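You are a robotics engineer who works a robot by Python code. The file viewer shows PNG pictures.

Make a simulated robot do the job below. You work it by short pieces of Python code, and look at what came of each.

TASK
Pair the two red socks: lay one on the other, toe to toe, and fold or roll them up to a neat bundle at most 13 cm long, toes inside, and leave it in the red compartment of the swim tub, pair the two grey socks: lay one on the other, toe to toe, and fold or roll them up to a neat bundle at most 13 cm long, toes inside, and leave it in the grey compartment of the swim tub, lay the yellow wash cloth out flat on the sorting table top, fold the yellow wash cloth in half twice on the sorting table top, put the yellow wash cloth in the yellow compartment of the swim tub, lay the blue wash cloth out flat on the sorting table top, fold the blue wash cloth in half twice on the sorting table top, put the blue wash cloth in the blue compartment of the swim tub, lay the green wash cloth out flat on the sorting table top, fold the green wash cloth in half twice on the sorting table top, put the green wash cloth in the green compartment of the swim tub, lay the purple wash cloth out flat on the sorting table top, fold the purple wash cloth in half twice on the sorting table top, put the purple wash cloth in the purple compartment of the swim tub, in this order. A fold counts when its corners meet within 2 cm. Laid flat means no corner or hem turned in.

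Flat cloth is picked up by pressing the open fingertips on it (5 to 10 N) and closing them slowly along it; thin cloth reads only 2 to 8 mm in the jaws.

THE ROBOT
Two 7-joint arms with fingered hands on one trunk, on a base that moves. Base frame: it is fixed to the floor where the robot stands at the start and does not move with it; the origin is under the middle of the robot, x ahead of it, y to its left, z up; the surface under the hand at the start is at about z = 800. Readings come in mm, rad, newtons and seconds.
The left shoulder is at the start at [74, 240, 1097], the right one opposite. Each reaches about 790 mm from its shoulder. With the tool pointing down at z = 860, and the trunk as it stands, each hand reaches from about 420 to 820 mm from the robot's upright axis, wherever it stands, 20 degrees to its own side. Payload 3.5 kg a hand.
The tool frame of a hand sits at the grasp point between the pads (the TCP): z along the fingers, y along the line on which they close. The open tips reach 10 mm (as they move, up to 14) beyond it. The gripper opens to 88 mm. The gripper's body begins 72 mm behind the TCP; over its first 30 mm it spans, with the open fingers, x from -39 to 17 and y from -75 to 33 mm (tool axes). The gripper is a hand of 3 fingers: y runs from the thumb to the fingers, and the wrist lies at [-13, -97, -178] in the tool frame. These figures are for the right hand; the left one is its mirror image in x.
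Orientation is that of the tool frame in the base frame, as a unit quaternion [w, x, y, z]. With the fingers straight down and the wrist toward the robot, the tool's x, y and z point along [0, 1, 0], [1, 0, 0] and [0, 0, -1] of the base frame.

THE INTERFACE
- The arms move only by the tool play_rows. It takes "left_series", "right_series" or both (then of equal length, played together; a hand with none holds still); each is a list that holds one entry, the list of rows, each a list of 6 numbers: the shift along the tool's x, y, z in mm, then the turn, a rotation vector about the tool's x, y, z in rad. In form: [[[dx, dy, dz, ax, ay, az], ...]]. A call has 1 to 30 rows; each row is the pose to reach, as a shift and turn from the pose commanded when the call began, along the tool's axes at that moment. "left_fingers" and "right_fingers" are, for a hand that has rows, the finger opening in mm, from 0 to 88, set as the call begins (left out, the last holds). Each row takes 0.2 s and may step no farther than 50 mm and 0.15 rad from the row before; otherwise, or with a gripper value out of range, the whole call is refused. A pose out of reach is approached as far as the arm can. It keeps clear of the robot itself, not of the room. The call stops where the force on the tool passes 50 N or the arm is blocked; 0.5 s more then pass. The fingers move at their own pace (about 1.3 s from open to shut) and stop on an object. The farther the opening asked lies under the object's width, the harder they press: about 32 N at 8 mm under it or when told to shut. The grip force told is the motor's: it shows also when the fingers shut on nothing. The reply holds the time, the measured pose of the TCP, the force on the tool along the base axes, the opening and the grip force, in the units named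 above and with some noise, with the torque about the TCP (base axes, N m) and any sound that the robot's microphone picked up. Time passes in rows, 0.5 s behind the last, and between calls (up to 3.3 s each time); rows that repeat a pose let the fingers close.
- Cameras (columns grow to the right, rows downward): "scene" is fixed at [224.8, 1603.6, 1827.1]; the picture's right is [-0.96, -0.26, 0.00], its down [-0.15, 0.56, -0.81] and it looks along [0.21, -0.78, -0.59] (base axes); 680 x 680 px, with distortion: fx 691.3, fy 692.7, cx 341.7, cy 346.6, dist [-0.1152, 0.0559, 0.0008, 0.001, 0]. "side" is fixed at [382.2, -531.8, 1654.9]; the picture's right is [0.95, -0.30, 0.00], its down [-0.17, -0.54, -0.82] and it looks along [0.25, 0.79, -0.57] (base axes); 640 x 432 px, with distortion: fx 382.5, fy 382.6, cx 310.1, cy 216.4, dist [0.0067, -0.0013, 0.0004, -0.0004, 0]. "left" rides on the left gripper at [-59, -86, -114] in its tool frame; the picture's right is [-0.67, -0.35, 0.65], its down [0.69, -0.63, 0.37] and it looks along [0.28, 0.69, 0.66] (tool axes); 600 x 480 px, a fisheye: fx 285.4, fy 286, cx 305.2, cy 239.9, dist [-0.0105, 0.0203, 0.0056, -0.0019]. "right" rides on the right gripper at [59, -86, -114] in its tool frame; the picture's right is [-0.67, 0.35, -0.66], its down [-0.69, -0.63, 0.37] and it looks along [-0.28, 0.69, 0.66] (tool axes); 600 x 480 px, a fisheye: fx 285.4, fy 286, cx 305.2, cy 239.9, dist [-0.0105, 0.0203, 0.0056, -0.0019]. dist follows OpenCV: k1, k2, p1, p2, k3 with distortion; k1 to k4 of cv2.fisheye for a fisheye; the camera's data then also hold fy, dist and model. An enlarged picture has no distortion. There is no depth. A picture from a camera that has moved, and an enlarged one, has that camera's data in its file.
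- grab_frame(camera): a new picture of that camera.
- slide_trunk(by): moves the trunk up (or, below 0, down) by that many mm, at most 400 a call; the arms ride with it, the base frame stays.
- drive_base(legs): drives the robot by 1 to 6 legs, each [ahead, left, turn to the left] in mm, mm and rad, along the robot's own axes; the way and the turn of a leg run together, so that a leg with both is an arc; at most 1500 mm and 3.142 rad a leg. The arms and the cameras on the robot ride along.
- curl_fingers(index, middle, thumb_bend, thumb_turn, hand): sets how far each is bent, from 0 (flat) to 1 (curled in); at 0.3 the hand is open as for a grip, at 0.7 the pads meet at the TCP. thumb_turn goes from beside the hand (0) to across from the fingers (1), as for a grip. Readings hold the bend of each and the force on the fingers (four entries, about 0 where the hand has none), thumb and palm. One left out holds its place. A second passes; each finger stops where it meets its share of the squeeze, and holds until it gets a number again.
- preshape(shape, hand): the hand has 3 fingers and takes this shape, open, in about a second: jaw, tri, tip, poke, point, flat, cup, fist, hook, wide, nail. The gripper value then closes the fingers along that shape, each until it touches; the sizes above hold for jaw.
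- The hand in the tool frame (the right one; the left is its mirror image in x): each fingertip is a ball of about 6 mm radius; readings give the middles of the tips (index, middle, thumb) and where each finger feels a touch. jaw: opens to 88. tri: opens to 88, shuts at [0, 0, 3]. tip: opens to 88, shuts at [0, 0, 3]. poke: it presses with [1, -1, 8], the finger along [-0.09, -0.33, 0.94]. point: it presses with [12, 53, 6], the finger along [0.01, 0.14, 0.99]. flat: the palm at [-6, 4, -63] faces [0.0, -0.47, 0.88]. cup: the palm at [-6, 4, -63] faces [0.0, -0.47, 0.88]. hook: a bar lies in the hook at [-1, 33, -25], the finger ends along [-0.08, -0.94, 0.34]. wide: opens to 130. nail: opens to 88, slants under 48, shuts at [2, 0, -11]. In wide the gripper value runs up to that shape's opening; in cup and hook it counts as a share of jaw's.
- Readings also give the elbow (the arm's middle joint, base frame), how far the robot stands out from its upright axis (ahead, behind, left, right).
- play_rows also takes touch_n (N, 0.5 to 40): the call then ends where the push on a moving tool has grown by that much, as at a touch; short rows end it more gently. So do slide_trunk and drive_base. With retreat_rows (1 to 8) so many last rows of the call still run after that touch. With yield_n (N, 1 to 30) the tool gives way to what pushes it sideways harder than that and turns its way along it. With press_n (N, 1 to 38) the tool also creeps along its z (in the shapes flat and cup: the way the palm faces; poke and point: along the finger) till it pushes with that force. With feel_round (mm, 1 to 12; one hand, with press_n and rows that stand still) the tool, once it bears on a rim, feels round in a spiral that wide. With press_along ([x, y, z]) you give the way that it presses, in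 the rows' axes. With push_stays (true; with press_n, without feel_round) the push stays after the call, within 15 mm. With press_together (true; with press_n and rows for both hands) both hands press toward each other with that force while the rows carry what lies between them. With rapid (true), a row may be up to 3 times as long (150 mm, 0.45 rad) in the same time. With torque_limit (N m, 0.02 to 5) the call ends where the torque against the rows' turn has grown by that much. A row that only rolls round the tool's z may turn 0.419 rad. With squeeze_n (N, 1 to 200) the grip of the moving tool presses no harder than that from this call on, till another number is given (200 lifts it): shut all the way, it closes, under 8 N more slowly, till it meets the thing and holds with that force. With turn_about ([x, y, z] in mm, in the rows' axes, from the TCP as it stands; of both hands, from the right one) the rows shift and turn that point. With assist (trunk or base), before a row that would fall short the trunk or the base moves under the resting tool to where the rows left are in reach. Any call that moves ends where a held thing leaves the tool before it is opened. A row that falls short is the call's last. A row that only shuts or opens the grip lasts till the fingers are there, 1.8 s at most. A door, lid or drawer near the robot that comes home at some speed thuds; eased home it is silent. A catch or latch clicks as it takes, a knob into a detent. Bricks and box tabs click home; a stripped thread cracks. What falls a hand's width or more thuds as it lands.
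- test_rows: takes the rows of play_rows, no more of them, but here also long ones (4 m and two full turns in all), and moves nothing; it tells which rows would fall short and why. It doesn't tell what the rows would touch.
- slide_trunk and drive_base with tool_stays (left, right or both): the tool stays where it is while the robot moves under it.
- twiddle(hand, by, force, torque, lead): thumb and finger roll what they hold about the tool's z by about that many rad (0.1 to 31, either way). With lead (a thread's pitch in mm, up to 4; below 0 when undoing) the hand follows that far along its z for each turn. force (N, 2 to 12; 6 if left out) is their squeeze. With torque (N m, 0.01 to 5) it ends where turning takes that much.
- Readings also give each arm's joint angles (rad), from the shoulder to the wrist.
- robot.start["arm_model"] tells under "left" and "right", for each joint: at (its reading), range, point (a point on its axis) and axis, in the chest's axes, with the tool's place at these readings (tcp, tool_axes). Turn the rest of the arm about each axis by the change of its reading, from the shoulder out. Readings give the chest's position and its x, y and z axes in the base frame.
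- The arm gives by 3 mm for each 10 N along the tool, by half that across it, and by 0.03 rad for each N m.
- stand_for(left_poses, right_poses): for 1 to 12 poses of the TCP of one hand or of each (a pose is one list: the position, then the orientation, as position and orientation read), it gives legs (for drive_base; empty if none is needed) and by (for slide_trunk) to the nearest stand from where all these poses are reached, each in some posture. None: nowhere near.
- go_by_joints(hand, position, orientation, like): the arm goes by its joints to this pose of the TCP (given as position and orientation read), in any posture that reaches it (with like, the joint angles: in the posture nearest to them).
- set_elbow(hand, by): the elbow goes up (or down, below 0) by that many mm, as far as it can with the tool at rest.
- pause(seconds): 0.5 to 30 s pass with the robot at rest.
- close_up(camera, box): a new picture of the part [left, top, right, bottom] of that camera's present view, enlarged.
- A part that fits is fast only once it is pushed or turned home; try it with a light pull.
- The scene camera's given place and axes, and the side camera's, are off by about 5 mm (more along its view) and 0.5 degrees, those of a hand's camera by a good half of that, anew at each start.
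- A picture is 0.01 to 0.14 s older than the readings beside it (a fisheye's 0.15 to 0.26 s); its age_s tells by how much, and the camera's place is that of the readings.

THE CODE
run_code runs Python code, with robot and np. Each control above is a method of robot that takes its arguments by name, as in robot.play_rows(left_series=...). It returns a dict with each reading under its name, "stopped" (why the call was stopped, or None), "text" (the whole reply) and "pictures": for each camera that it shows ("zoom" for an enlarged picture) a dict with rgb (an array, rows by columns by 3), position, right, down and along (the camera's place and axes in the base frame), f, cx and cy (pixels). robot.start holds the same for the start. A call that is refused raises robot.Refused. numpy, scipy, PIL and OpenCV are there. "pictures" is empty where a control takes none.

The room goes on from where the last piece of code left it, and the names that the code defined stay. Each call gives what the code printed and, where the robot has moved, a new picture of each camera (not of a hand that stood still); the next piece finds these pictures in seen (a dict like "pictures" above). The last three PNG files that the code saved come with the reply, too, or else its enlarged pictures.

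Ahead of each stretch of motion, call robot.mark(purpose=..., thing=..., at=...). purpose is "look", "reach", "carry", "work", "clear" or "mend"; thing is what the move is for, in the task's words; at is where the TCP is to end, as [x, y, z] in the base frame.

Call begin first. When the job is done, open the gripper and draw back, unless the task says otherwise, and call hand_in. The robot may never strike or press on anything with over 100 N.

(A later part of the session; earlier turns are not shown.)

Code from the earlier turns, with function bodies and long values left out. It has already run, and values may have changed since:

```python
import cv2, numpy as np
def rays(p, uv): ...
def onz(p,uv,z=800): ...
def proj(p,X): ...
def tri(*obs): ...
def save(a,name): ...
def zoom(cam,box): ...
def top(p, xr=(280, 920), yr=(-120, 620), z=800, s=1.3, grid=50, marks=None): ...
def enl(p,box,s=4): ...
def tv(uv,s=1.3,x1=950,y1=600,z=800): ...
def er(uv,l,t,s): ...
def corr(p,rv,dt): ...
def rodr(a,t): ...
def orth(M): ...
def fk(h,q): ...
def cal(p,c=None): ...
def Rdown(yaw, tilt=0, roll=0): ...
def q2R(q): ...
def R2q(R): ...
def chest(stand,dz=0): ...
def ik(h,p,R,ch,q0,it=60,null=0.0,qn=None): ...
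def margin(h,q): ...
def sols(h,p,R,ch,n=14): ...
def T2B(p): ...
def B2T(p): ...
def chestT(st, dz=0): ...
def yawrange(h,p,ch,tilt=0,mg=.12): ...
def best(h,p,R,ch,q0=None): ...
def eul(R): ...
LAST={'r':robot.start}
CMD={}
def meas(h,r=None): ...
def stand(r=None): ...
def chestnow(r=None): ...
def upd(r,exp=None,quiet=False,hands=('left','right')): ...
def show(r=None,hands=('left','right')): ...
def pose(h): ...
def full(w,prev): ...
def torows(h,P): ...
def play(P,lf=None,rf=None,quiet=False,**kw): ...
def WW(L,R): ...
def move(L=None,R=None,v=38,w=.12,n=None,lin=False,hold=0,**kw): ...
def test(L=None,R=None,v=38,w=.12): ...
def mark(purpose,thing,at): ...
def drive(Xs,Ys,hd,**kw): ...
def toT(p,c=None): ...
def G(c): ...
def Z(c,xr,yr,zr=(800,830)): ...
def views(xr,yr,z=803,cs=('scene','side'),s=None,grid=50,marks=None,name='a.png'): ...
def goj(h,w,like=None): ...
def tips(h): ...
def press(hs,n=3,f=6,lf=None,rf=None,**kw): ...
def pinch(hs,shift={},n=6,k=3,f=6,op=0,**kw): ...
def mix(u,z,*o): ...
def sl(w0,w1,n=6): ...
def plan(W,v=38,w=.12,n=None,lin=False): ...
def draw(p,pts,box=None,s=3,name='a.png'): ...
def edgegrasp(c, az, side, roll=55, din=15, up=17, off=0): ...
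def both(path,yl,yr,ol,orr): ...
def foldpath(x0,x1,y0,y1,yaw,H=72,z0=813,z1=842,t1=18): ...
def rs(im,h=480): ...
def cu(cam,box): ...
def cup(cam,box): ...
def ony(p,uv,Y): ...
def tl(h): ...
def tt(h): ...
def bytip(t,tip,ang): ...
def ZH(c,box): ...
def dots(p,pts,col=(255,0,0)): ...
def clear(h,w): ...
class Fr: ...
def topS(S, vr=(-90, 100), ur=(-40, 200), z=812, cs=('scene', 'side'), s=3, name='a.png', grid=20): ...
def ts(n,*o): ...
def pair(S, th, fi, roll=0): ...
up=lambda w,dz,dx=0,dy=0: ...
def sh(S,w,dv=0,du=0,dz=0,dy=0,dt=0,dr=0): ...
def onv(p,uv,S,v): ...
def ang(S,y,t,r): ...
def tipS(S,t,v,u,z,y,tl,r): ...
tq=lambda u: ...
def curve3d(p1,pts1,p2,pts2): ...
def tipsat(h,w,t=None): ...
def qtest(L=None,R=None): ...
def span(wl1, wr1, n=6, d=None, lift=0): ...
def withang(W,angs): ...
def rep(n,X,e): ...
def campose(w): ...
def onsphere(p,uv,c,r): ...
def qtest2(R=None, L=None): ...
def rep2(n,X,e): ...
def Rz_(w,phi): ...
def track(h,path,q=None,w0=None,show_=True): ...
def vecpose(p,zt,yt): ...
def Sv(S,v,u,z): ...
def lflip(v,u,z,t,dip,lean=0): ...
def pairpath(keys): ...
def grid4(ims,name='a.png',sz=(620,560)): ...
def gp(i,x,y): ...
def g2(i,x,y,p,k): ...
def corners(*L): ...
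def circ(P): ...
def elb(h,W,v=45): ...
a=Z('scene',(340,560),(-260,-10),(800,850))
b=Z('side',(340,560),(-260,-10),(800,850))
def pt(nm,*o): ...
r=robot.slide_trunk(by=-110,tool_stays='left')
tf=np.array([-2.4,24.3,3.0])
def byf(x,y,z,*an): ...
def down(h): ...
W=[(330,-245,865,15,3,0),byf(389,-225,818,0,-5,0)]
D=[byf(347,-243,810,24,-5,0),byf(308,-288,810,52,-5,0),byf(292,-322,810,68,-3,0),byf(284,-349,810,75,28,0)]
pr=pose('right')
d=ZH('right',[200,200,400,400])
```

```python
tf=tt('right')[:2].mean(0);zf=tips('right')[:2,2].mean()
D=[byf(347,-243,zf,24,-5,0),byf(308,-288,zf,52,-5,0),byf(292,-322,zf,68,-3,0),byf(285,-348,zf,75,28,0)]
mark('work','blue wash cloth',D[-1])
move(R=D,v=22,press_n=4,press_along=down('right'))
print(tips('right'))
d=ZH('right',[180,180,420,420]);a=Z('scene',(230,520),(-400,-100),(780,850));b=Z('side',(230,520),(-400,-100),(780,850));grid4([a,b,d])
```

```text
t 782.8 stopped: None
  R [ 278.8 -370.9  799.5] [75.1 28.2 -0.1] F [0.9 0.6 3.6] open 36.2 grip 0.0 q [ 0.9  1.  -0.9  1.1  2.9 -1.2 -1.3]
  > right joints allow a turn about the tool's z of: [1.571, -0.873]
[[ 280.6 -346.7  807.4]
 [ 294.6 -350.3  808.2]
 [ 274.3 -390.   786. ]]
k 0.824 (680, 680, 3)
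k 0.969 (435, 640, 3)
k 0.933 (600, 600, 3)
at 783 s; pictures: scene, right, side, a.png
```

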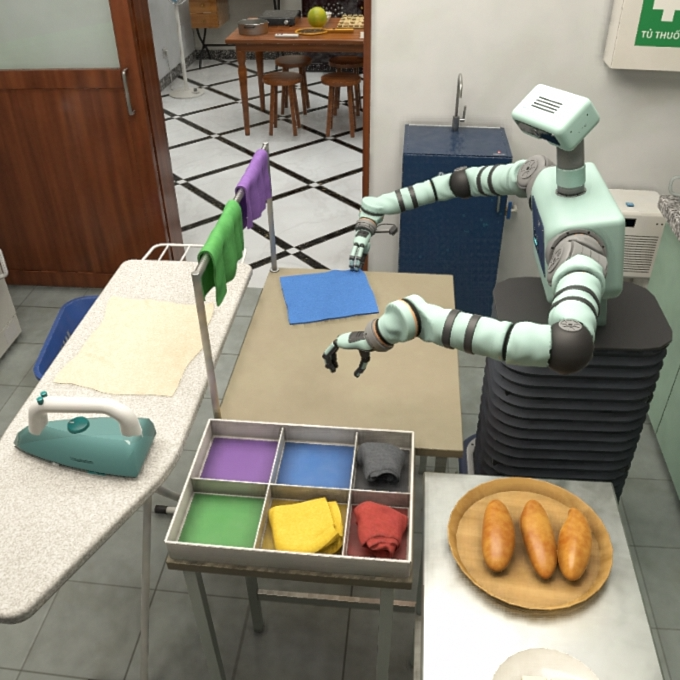

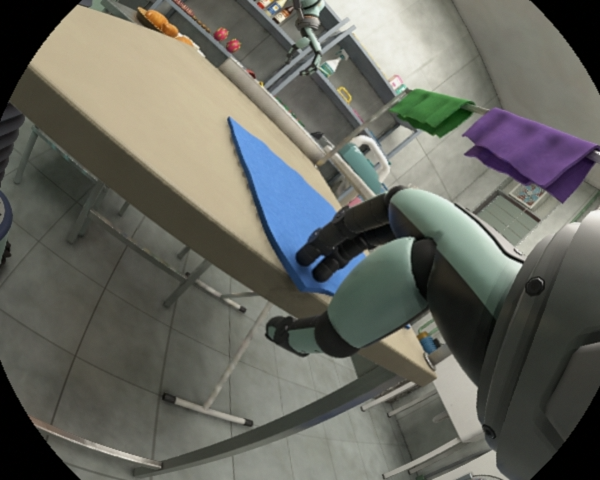

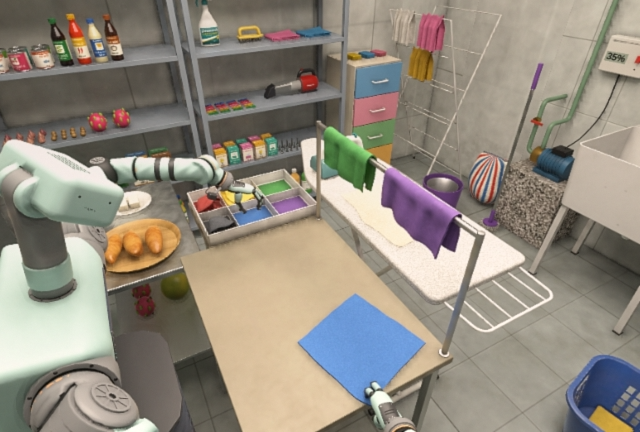

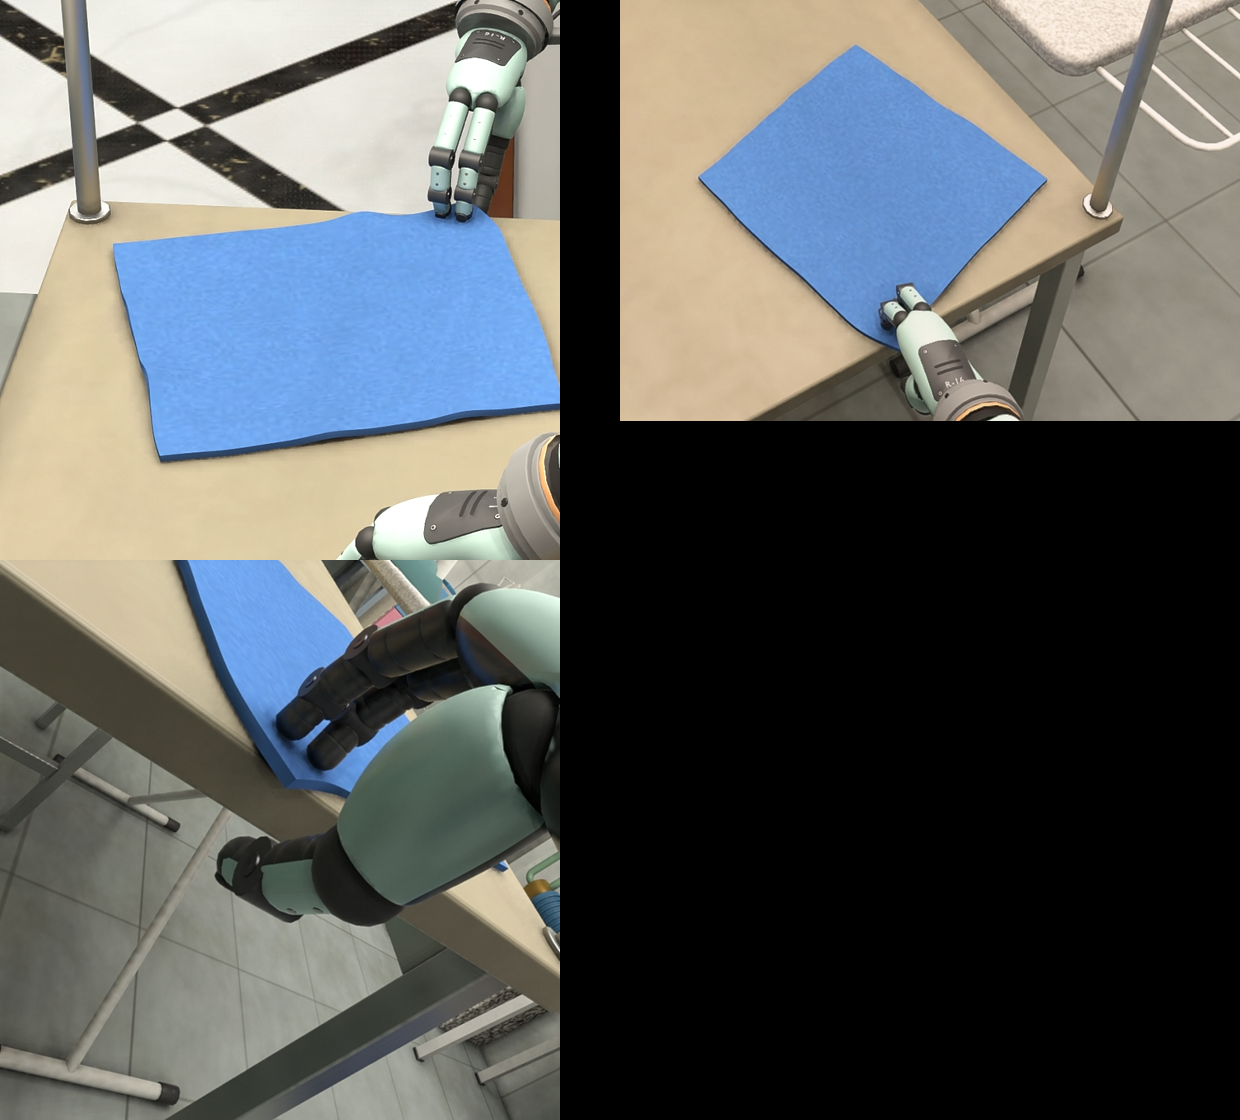

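```python
D=[byf(270,-345,zf,70,-4,0),byf(215,-300,zf,58,-5,0)]
print(qtest(R=D))
move(R=D,v=22,press_n=4,press_along=down('right'))
pr=pose('right');mark('clear','blue wash cloth',up(pr,35))
move(R=[up(pr,35)],n=3)
ps=views((100,520),(-370,50),803,('scene','side'),s=1.5,grid=50)
```

```text
every row is in reach
t 785.7 stopped: None
  R [ 200.1 -318.4  814.5] [57.8 -4.1 -0.4] F [ 1.1 -1.7 11.1] open 35.3 grip 0.0 q [ 1.3  1.3 -1.4  1.9  1.7 -0.7  0. ]
  > right joints allow a turn about the tool's z of: [1.745, -4.189]
t 786.7 stopped: None
  R [ 199.1 -319.7  845.2] [58.  -4.7  0. ] F [ 0.2 -0.3 -0.1] open 36.7 grip 0.1 q [ 1.3  1.4 -1.4  1.9  1.8 -0.8  0. ]
  > right joints allow a turn about the tool's z of: [1.92, -1.745]
scale 1.5
at 787 s; pictures: scene, right, side, a.png
```

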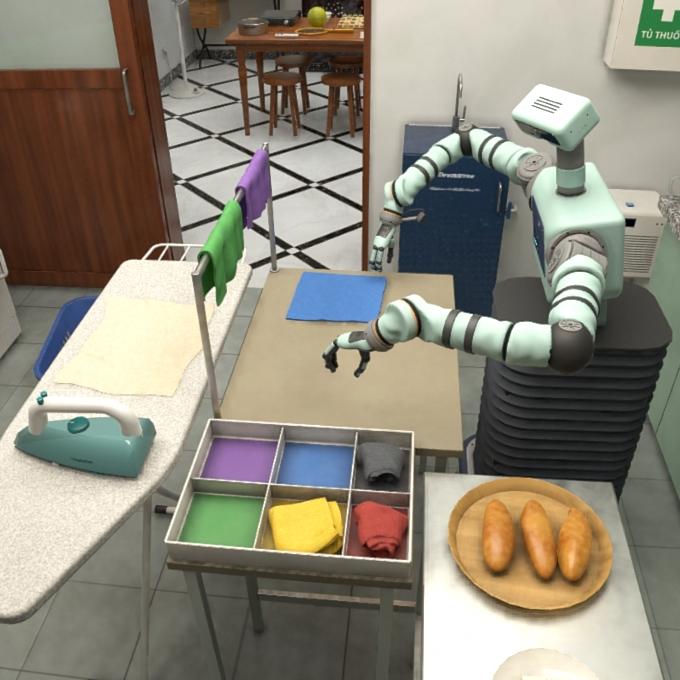

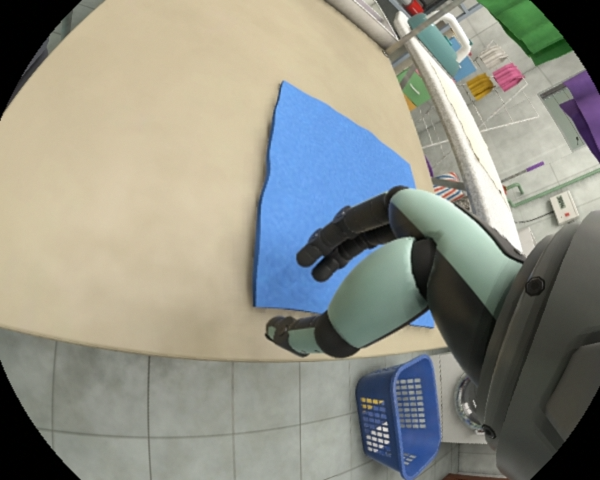

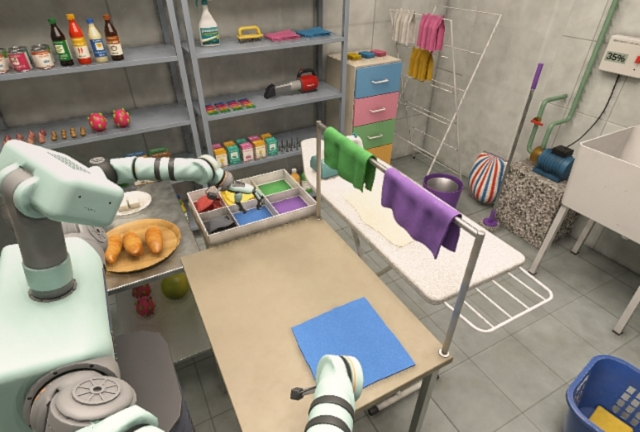

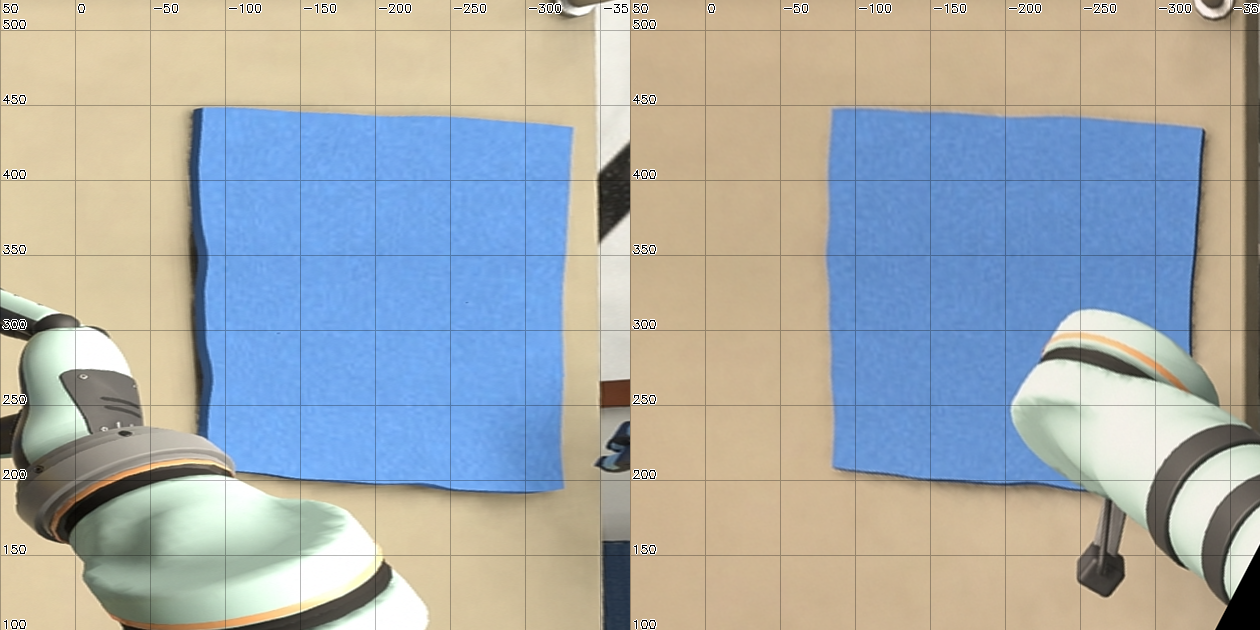

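```python
mark('reach','blue wash cloth',(215,-320,815))
drive(-375,-110,0)
Yc=-110
tfl=np.array([2.4,24.3,3.0]);tfr=np.array([-2.4,24.3,3.0])
def mir(w,Yc): return (w[0],2*Yc-w[1],w[2],-w[3],w[4],-w[5])
FL=(208+31,-85-24);FR=(194+34,-325+24)
pL=bytip(tfl,(*FL,820),(-52,-4,0));pR=bytip(tfr,(*FR,820),(48,-4,0))
half=np.linalg.norm(np.subtract(FL,FR))/2
eL=bytip(tfl,(6,Yc+half,809),(-49,-4,0));eR=mir(eL,Yc)
gL=(-20,Yc+half+14,806,-50,33,0)
FLIP=[(-5,Yc+104,850,-42,28,-12),(40,Yc+104,890,-24,17,-32),(100,Yc+104,905,0,0,-42),(152,Yc+104,886,25,-21,-32),(186,Yc+104,850,43,-36,-12),(200,Yc+104,828,50,-42,0)]
WL=[(215,60,890,-35,3,0),pL,eL,gL]+FLIP;WR=[(170,-320,848,53,-4,0),pR,eR]+[mir(w,Yc) for w in [gL]+FLIP]
print(qtest2(L=WL,R=WR));elb('left',WL);elb('right',WR)
```

```text
t 788.4 stopped: None
  L [171.5 299.3 951.2] [-11.6   9.9  -0.3] F [ 1.  -0.5  0.8] open 35.7 grip 0.0 q [ 0.6  1.6 -0.4  1.8  1.6 -0.8  0.5]
  R [ 119.3 -323.4  845.8] [57.7 -4.7 -0. ] F [-0.6 -1.2  0.7] open 36.9 grip 0.1 q [ 1.3  1.4 -1.4  1.9  1.8 -0.8  0. ]
stand [-376.9 -109.4    0.2]
every row is in reach
left elbow lowest [-305.  368.  920.    0.] end [  -4.  214. 1061.    0.] maxerr 0.0 q [ 1.4  0.7 -1.2  1.1  2.  -1.8  2.2]
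right elbow lowest [-304. -587.  923.    0.] end [  -3. -435. 1062.    0.] maxerr 0.0 q [ 1.4  0.7 -1.2  1.2  2.  -1.7  2.2]
at 788 s; pictures: scene, right, left, side
```

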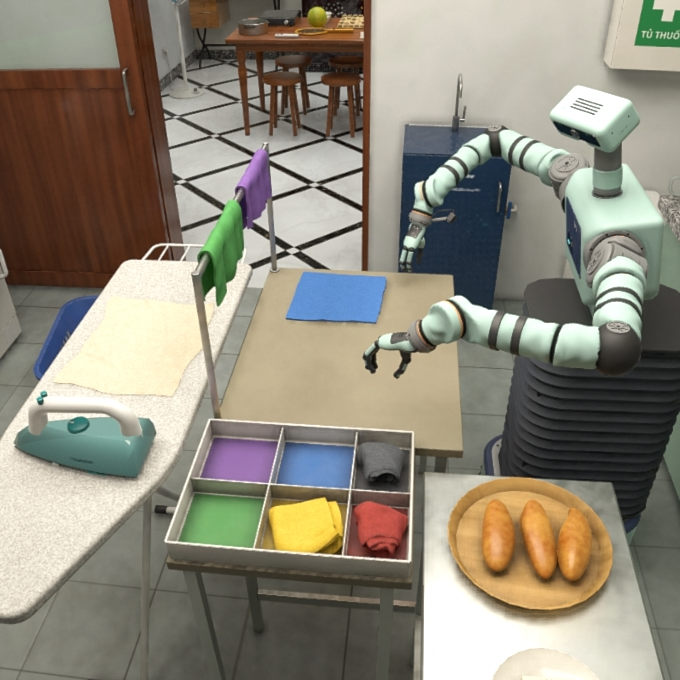

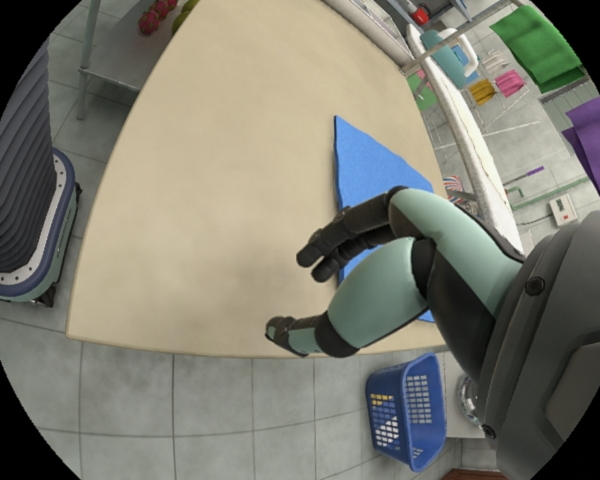

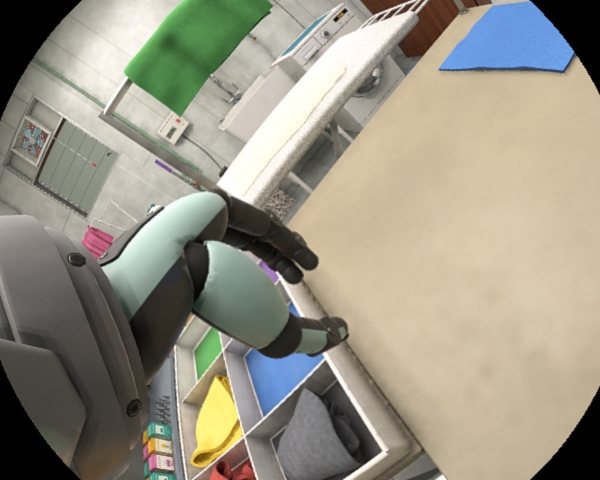

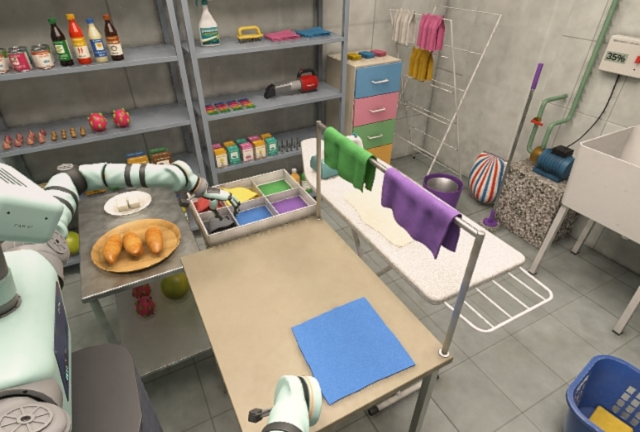

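```python
mark('reach','blue wash cloth',pR)
move(L=[(205,90,895,-35,3,0),up(pL,14,-4,18),pL],R=[(165,-322,848,53,-4,0),up(pR,14,-12,0),pR],lf=36,rf=36,v=42)
def both(f): return {h:f(pose(h)) for h in('left','right')}
play(both(lambda p:np.array([up(p,-5),up(p,-9),up(p,-10)])),press_n=4,quiet=True)
tl,tr=tips('left'),tips('right');print(tl,tr)
fl,fr=tl[:2].mean(0),tr[:2].mean(0);half=np.linalg.norm((fl-fr)[:2])/2
tfl,tfr=tt('left')[:2].mean(0),tt('right')[:2].mean(0)
eL=bytip(tfl,(7,Yc+half,fl[2]),(-49,-4,0));eR=bytip(tfr,(7,Yc-half,fr[2]),(51,-4,0))
q=qtest(L=[eL],R=[eR]);print(q)
if q.startswith('every'):
    mark('work','blue wash cloth',eR)
    move(L=[eL],R=[eR],v=26,press_n=4)
    print(tips('left'),tips('right'))
    ps=views((-60,260),(-270,50),803,('scene','side','left','right'),s=1.8,grid=20)
```

```text
t 791.9 stopped: None
  L [223.1 -88.8 824.7] [-52.1  -4.   -0.1] F [-0.4 -0.4 -0.2] open 36.6 grip 0.0 q [ 1.2  0.5 -0.9  1.3  1.5 -1.3  0.4]
  R [ 211.1 -313.9  825.2] [48.2 -3.8 -0. ] F [ 0.7  0.4 -0.4] open 36.9 grip 0.1 q [ 1.3  1.1 -1.4  1.6  1.8 -0.8  0.1]
  > left joints allow a turn about the tool's z of: [0.873, -2.094] | right joints allow a turn about the tool's z of: [2.094, -1.396]
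[[ 233.4 -110.1  808. ]
 [ 244.6 -101.1  808.5]
 [ 207.8  -69.4  812.8]] [[ 222.8 -294.5  809.8]
 [ 232.5 -303.7  809.4]
 [ 194.2 -333.8  812.9]]
every row is in reach
t 795.9 stopped: None
  L [-10.6   3.2 815.2] [-49.3  -3.8  -0.2] F [ 0.5 -0.6  3.1] open 35.3 grip 0.0 q [ 0.8  1.  -1.   2.4  1.2 -1.4  1. ]
  R [  -9.3 -223.   815.8] [50.8 -3.8  0.1] F [ 0.8 -0.8  3.4] open 35.6 grip 0.0 q [ 1.2  1.2 -1.4  2.4  1.  -1.1  1.1]
  > left joints allow a turn about the tool's z of: [5.061, -0.873] | right joints allow a turn about the tool's z of: [1.047, -4.887]
[[  2.  -16.7 809.7]
 [ 13.1  -8.2 808.7]
 [-26.5  21.5 815. ]] [[   0.9 -202.8  809.7]
 [  12.3 -210.9  811. ]
 [ -23.9 -241.8  814.8]]
scale 1.8
at 796 s; pictures: scene, right, left, side, a.png
```

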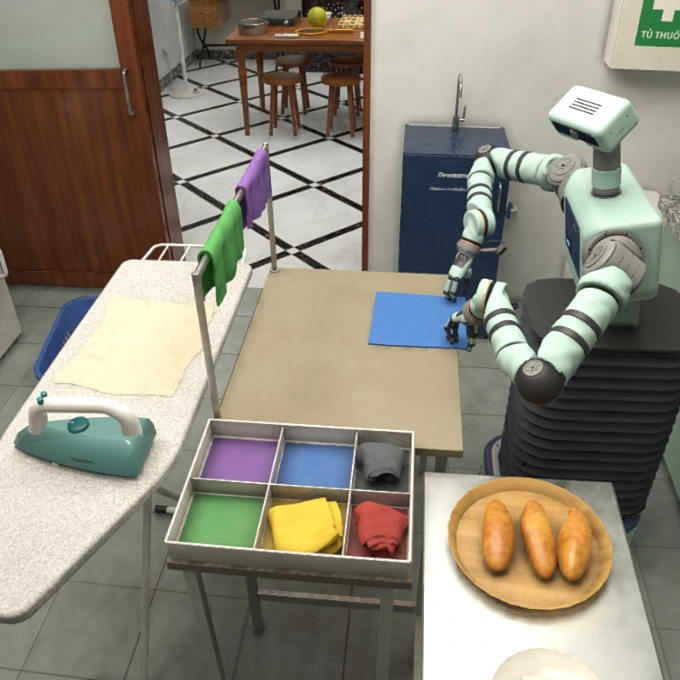

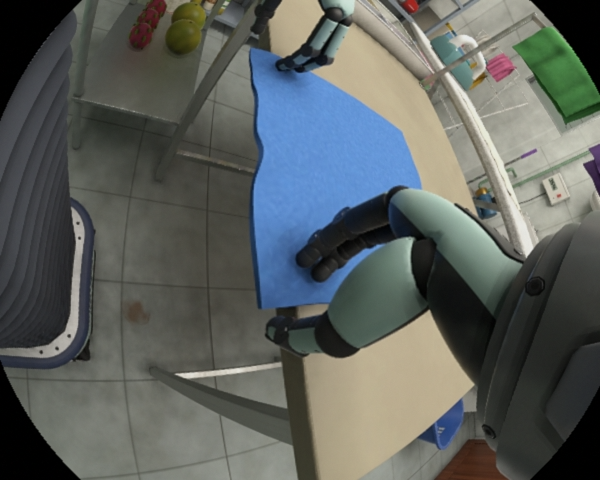

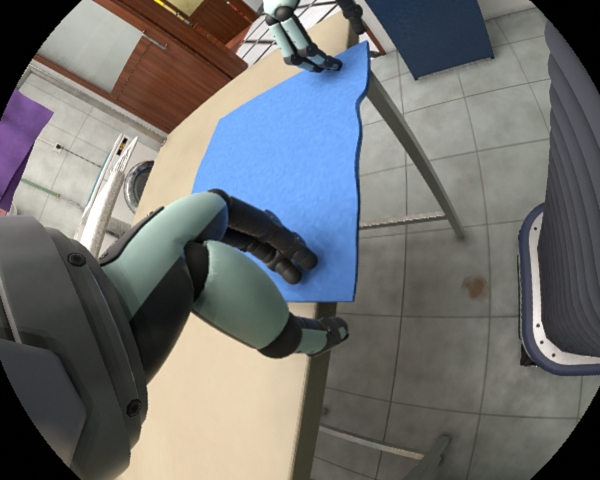

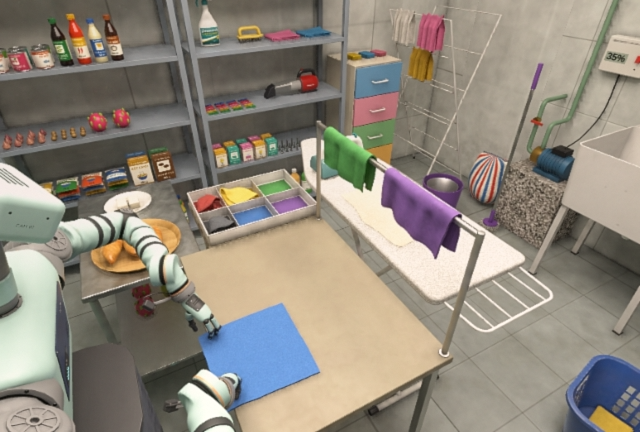

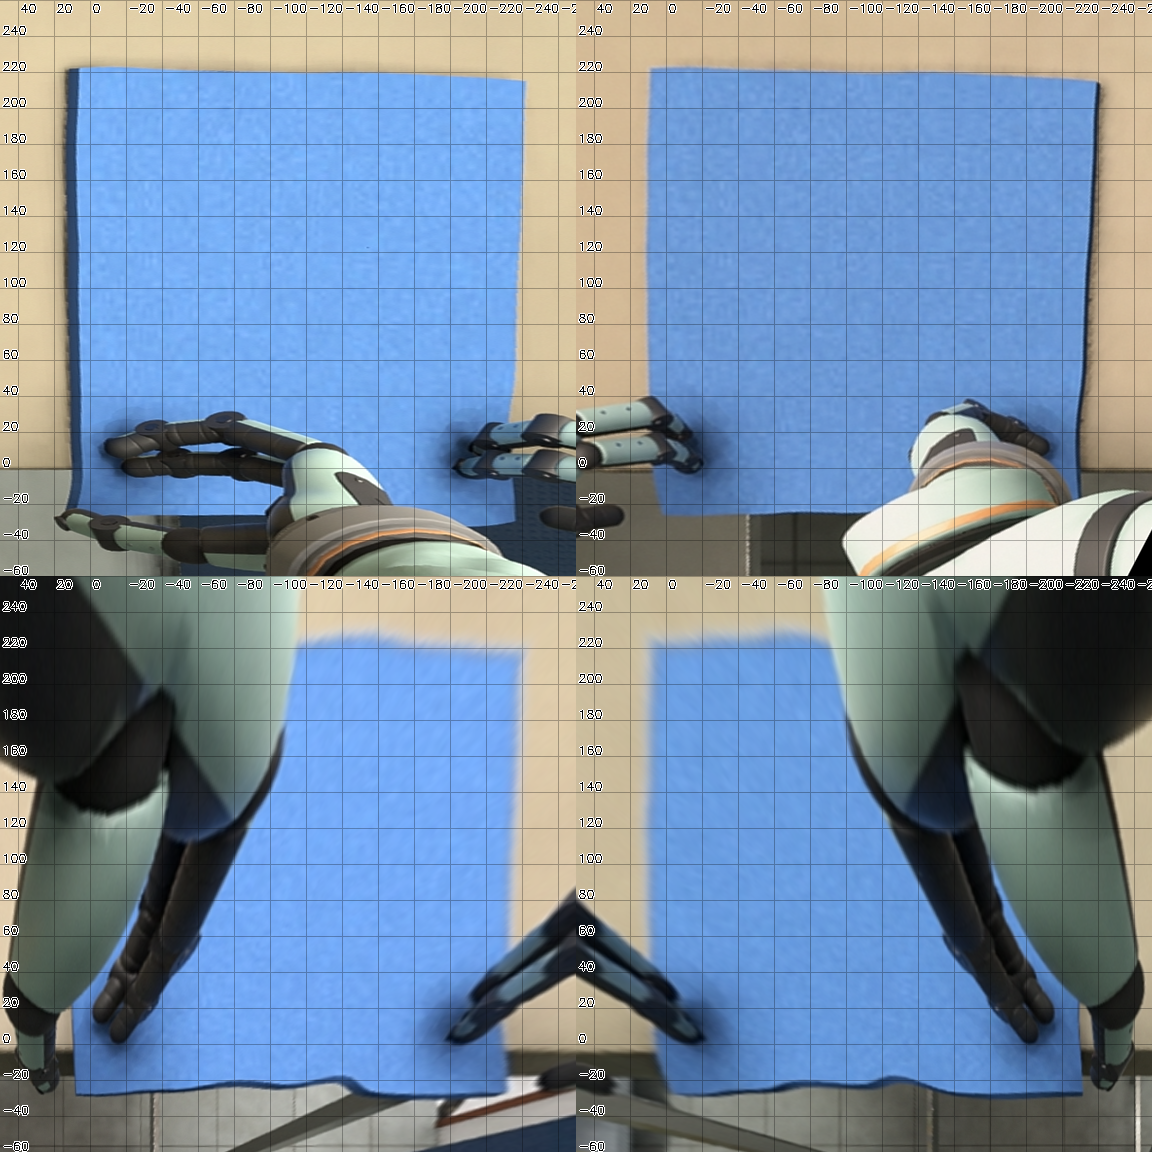

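```python
Yc=-111
k0=(-12,4,818,-49,6,0);k1=(-14,4,808,-50,26,0);gL=(-10,-11,805,-50,33,0)
WL=[k0,k1,gL];WR=[mir(w,Yc) for w in WL]
q=qtest(L=WL,R=WR);print(q);elb('left',WL)
if q.startswith('every'):
    mark('reach','blue wash cloth',WR[-1])
    move(L=WL,R=WR,v=14,quiet=True)
    c1=ZH('left',[260,200,420,360]);d1=ZH('right',[190,200,350,360])
    play({'left':np.array([up(gL,z) for z in(2,6,10,11)]),'right':np.array([up(WR[-1],z) for z in(2,6,10,11)])},lf=0,rf=0)
    print(B2T(LAST['r']['left_elbow']).round())
    c=ZH('left',[260,200,420,360]);d=ZH('right',[190,200,350,360]);grid4([c1,d1,c,d])
```

```text
every row is in reach
left elbow lowest [-295.  357.  910.    0.] end [-295.  357.  910.    0.] maxerr 0.0 q [ 0.1  0.9 -0.6  2.3  0.6 -0.5  0.3]
t 799.9 stopped: None
  L [ -8.1 -11.8 815.4] [-50.1  32.9   0. ] F [ 1.3 -0.5 -0.2] open 0.0 grip 0.0 q [ 0.2  1.  -0.7  2.4  0.3 -0.5  0.7]
  R [ -10.7 -212.8  816.8] [50.  32.8 -0.1] F [-0.1  0.1 -0.1] open 0.5 grip 0.0 q [ 0.4  1.2 -0.9  2.4 -0.2 -0.4  1.2]
  > left joints allow a turn about the tool's z of: [3.316, -1.222] | right joints allow a turn about the tool's z of: [1.571, -3.84]
[-269.  378.  936.]
k 0.933 (600, 600, 3)
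k 0.933 (600, 600, 3)
k 0.933 (600, 600, 3)
k 0.933 (600, 600, 3)
at 801 s; pictures: scene, right, left, side, a.png
```

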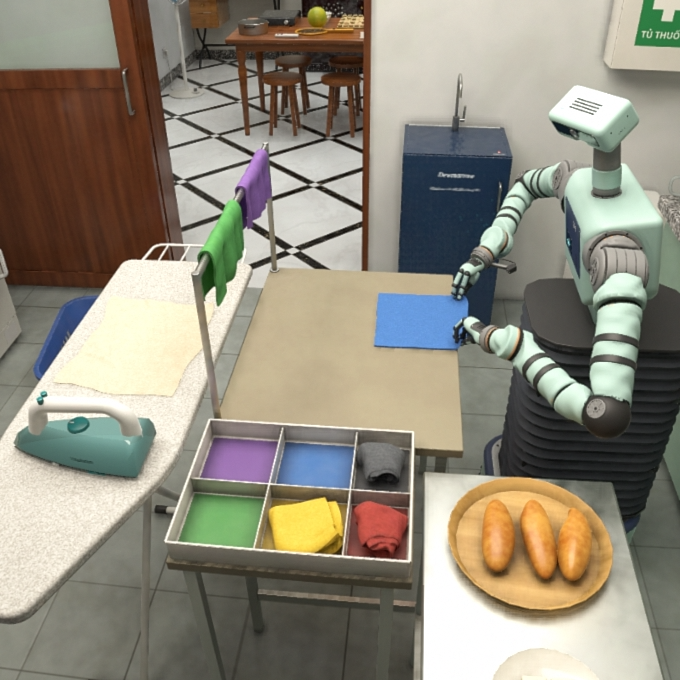

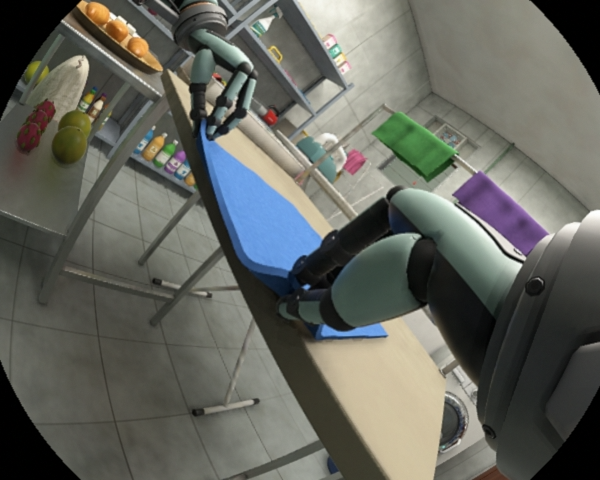

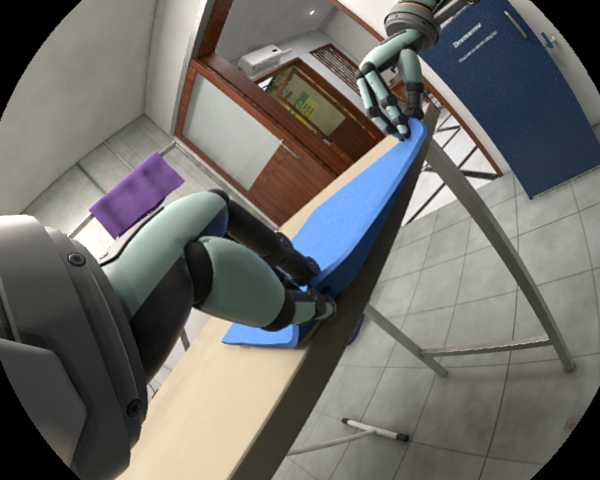

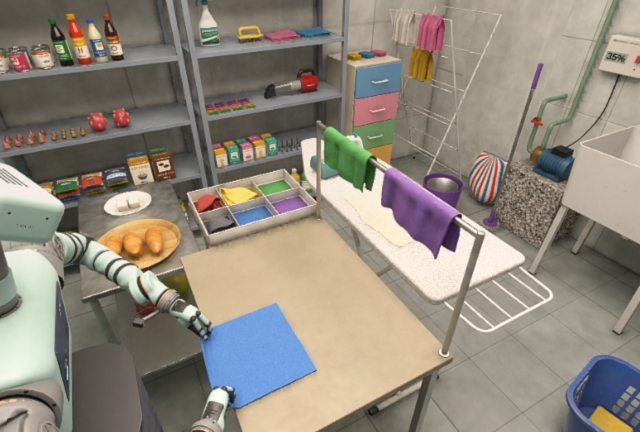

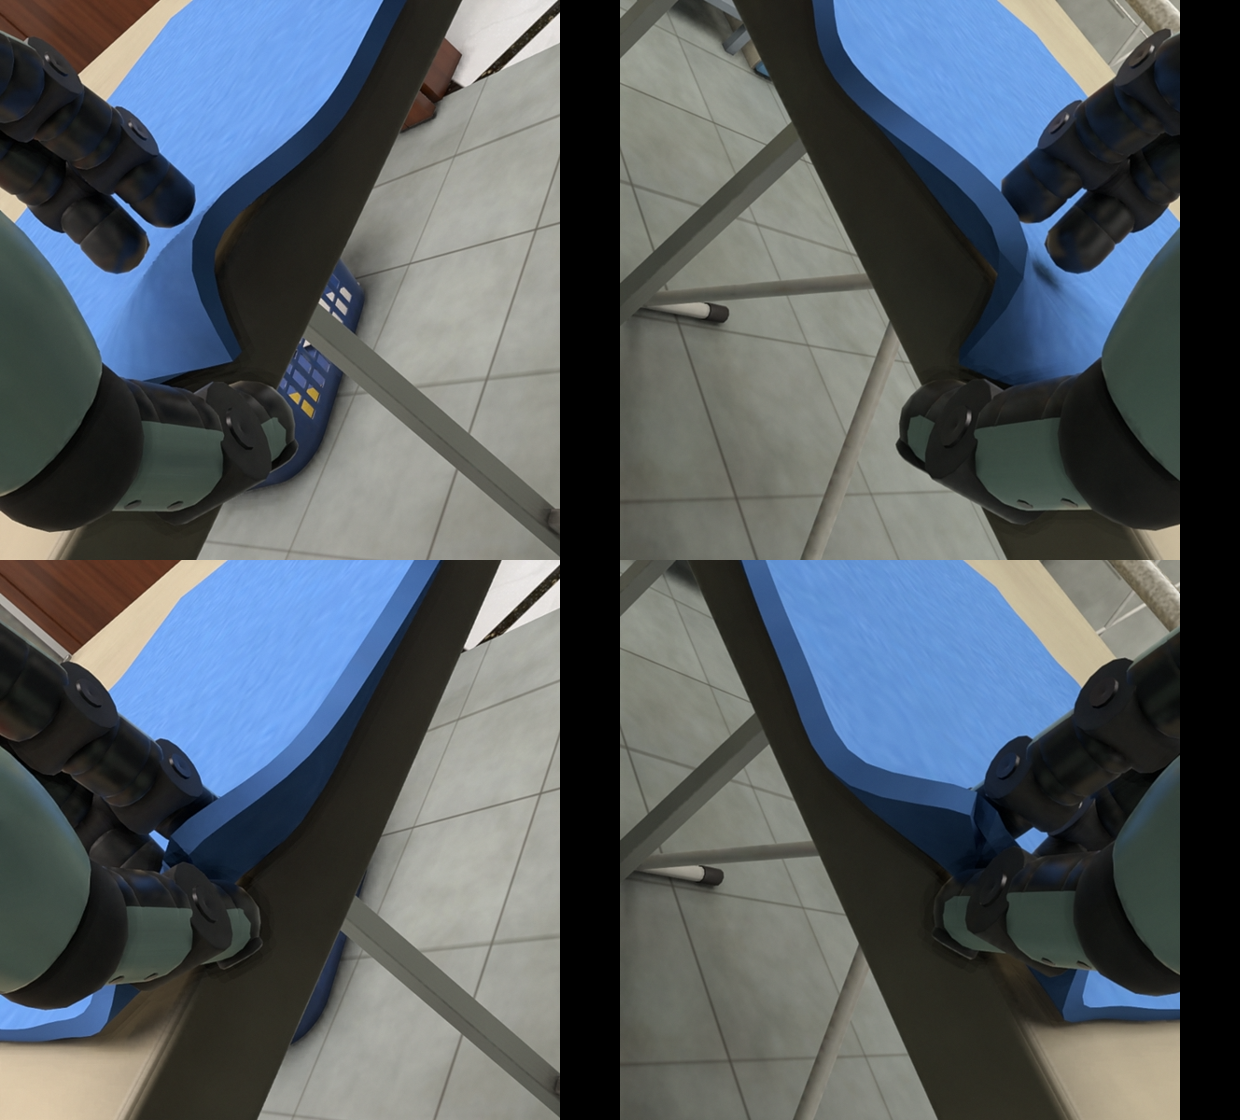

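```python
hw=100.5
FL=[(-5,Yc+hw,850,-42,28,-12),(32,Yc+hw,888,-24,17,-32),(88,Yc+hw,903,0,0,-42)]
FR=[mir(w,Yc) for w in FL]
q=qtest(L=FL,R=FR);print(q)
if q.startswith('every'):
    mark('work','blue wash cloth',(190,Yc-hw,828))
    move(L=FL,R=FR,v=28)
    a=Z('scene',(40,230),(-250,30),(800,920));b=Z('side',(40,230),(-250,30),(800,920));c=ZH('left',[260,220,420,380]);d=ZH('right',[190,220,350,380]);grid4([a,b,c,d])
```

```text
every row is in reach
t 803.4 stopped: None
  L [ 84.7 -11.1 903.5] [  0.   -0.1 -42.1] F [-0.   1.5  0. ] open 0.0 grip 32.3 q [ 0.6  1.  -0.6  2.3  1.1 -1.1  1.8]
  R [  88.1 -212.   901.9] [ 0.   0.1 41.6] F [ 0.3 -0.5 -1.4] open 0.1 grip 32.3 q [ 0.9  1.3 -1.   2.3  0.9 -0.8  2. ]
  > left joints allow a turn about the tool's z of: [0.524, -0.873] | right joints allow a turn about the tool's z of: [1.047, -6.283]
k 0.824 (680, 680, 3)
k 0.969 (435, 640, 3)
k 0.933 (600, 600, 3)
k 0.933 (600, 600, 3)
at 804 s; pictures: scene, right, left, side, a.png
```

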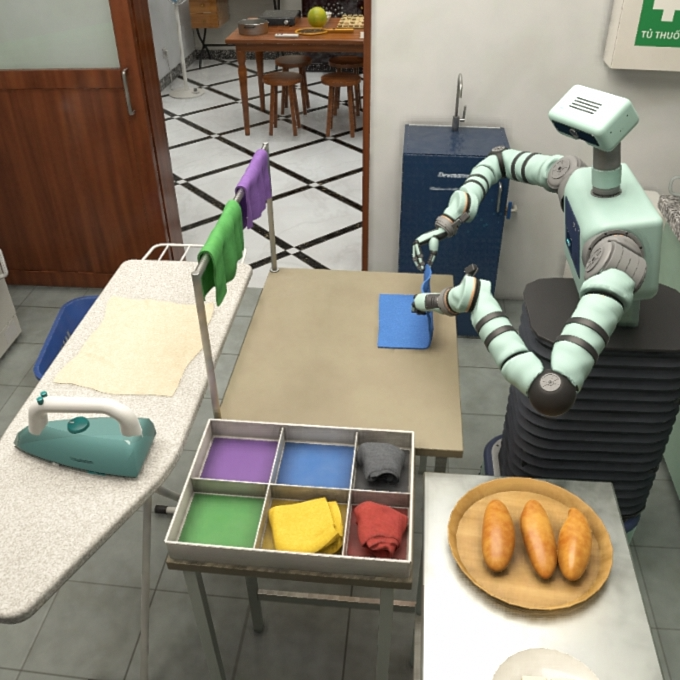

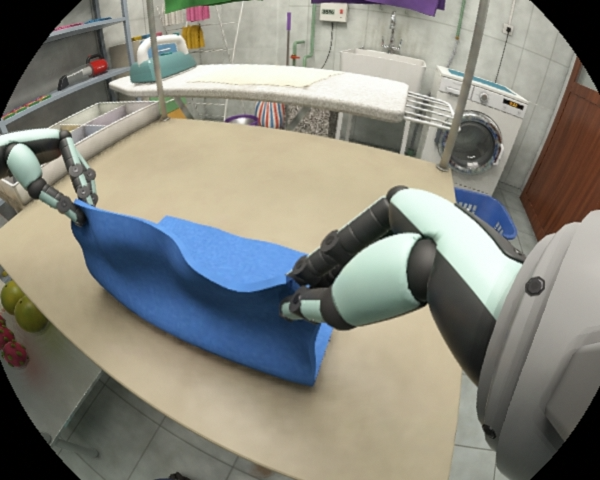

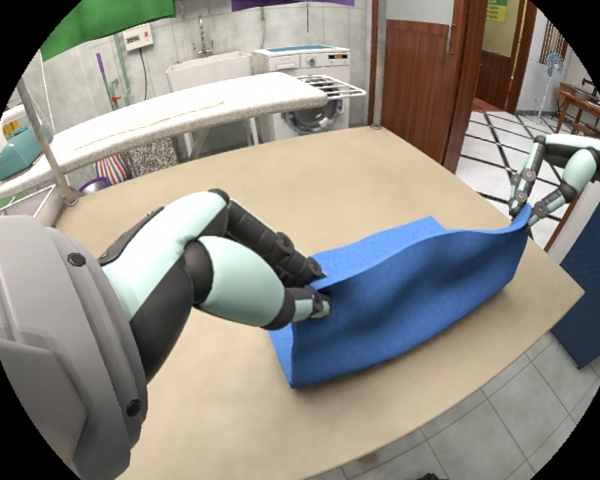

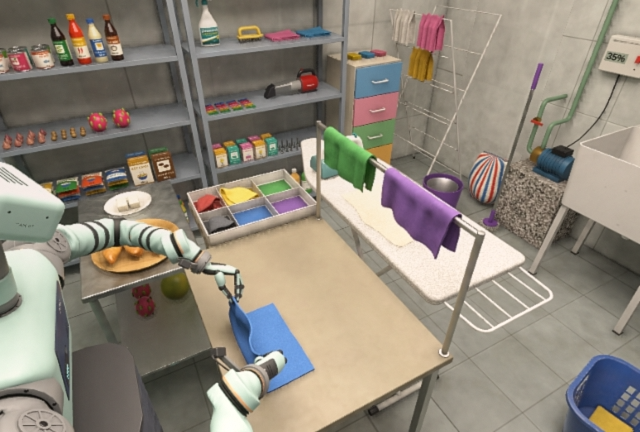

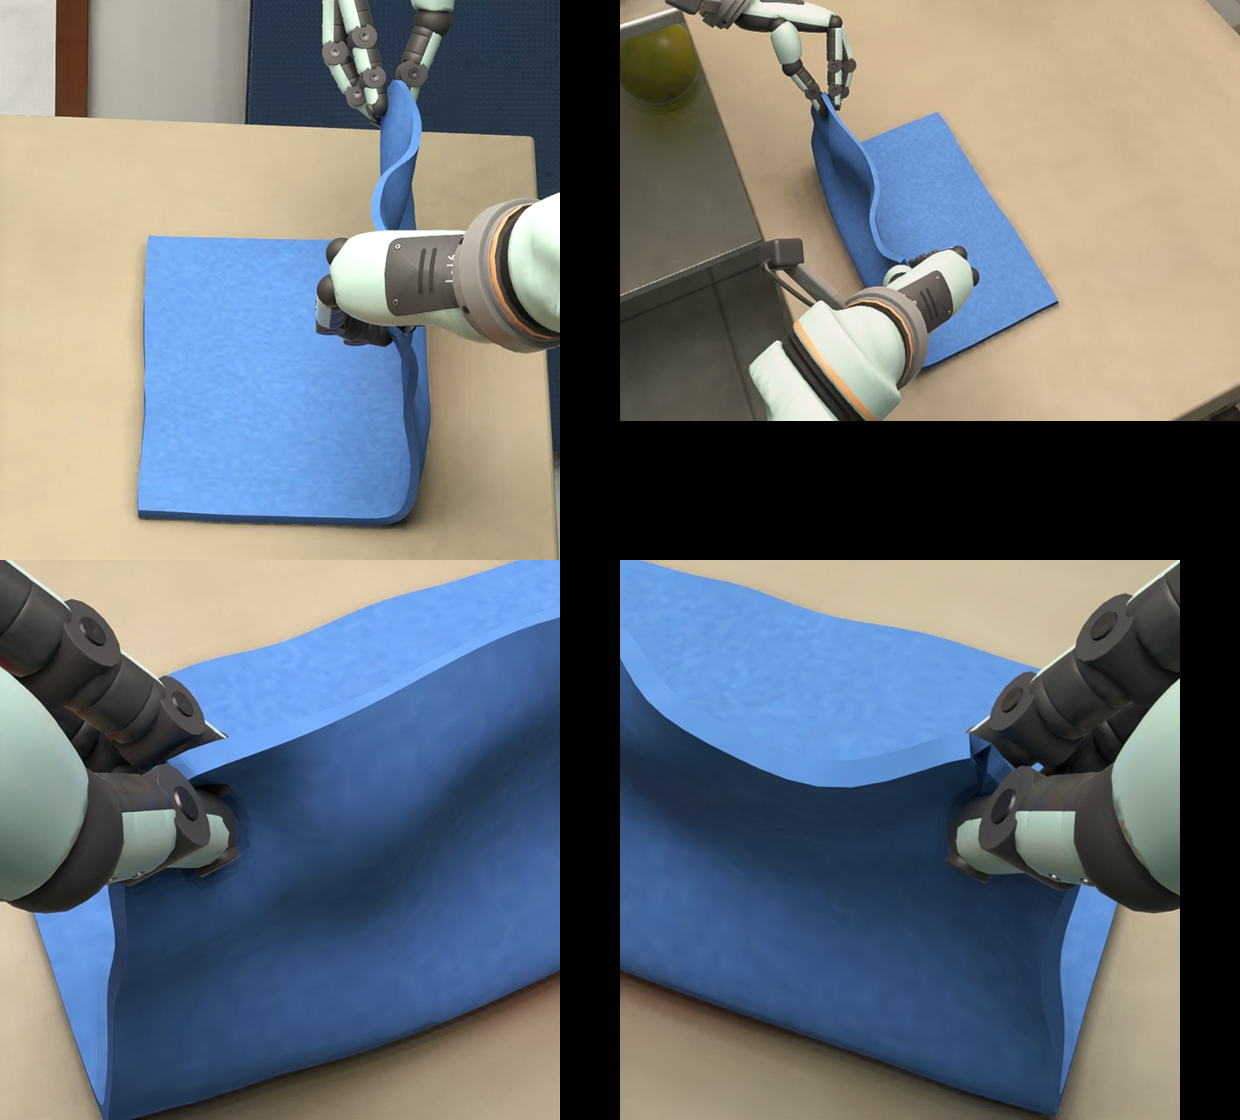

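```python
KS=[.824,.969,.933,.933]
C_=pt('far left',gp(0,139,511),gp(1,938,113));B_=pt('far right',gp(0,149,236),gp(1,1057,301))
print(onz(*gp(0,139,511),z=804.5),onz(*gp(1,938,113),z=804.5),onz(*gp(0,149,236),z=804.5),onz(*gp(1,1057,301),z=804.5))
hw=104;Ym=(C_[1]+B_[1])/2-13;Xe=(C_[0]+B_[0])/2
FL=[(138,Yc-6+hw,886,25,-21,-32),(Xe-28,Ym+hw,852,43,-36,-12)];FR=[mir(FL[0],Yc-6),mir(FL[1],Ym)]
q=qtest(L=FL,R=FR);print(q,Ym,Xe)
if q.startswith('every'):
    move(L=FL,R=FR,v=26)
    ps=views((50,240),(-270,40),804,('scene','side'),s=2.2,grid=20,name='b.png')
    a=Z('scene',(60,230),(-250,30),(800,880));b=Z('side',(60,230),(-250,30),(800,880));c=G('left');d=G('right');grid4([a,b,c,d])
```

```text
far left [197.  18. 803.] [0.0, 0.0]
far right [ 206. -227.  804.] [0.5, 0.5]
[197.4  20.5 804.5] [196.9  16.7 804.5] [ 206.  -226.2  804.5] [ 204.9 -227.3  804.5]
every row is in reach -117.38783410550575 201.52691295249662
t 806.9 stopped: None
  L [178.2 -11.  852.6] [ 42.9 -36.2 -12. ] F [-1.  -0.7 -0.5] open 0.0 grip 32.9 q [ 1.2  0.7 -0.9  1.6  1.8 -1.9  2.4]
  R [ 173.7 -221.2  851.2] [-42.9 -36.   12.3] F [ 1.3 -0.8  0. ] open 0.1 grip 32.3 q [ 1.4  0.9 -1.2  1.6  1.8 -1.6  2.3]
  > left joints allow a turn about the tool's z of: [2.793, -1.047] | right joints allow a turn about the tool's z of: [1.047, -2.793]
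scale 2.2
k 0.824 (680, 680, 3)
k 0.969 (435, 640, 3)
k 1.033 (480, 600, 3)
k 1.033 (480, 600, 3)
at 807 s; pictures: scene, right, left, side, b.png, a.png
```

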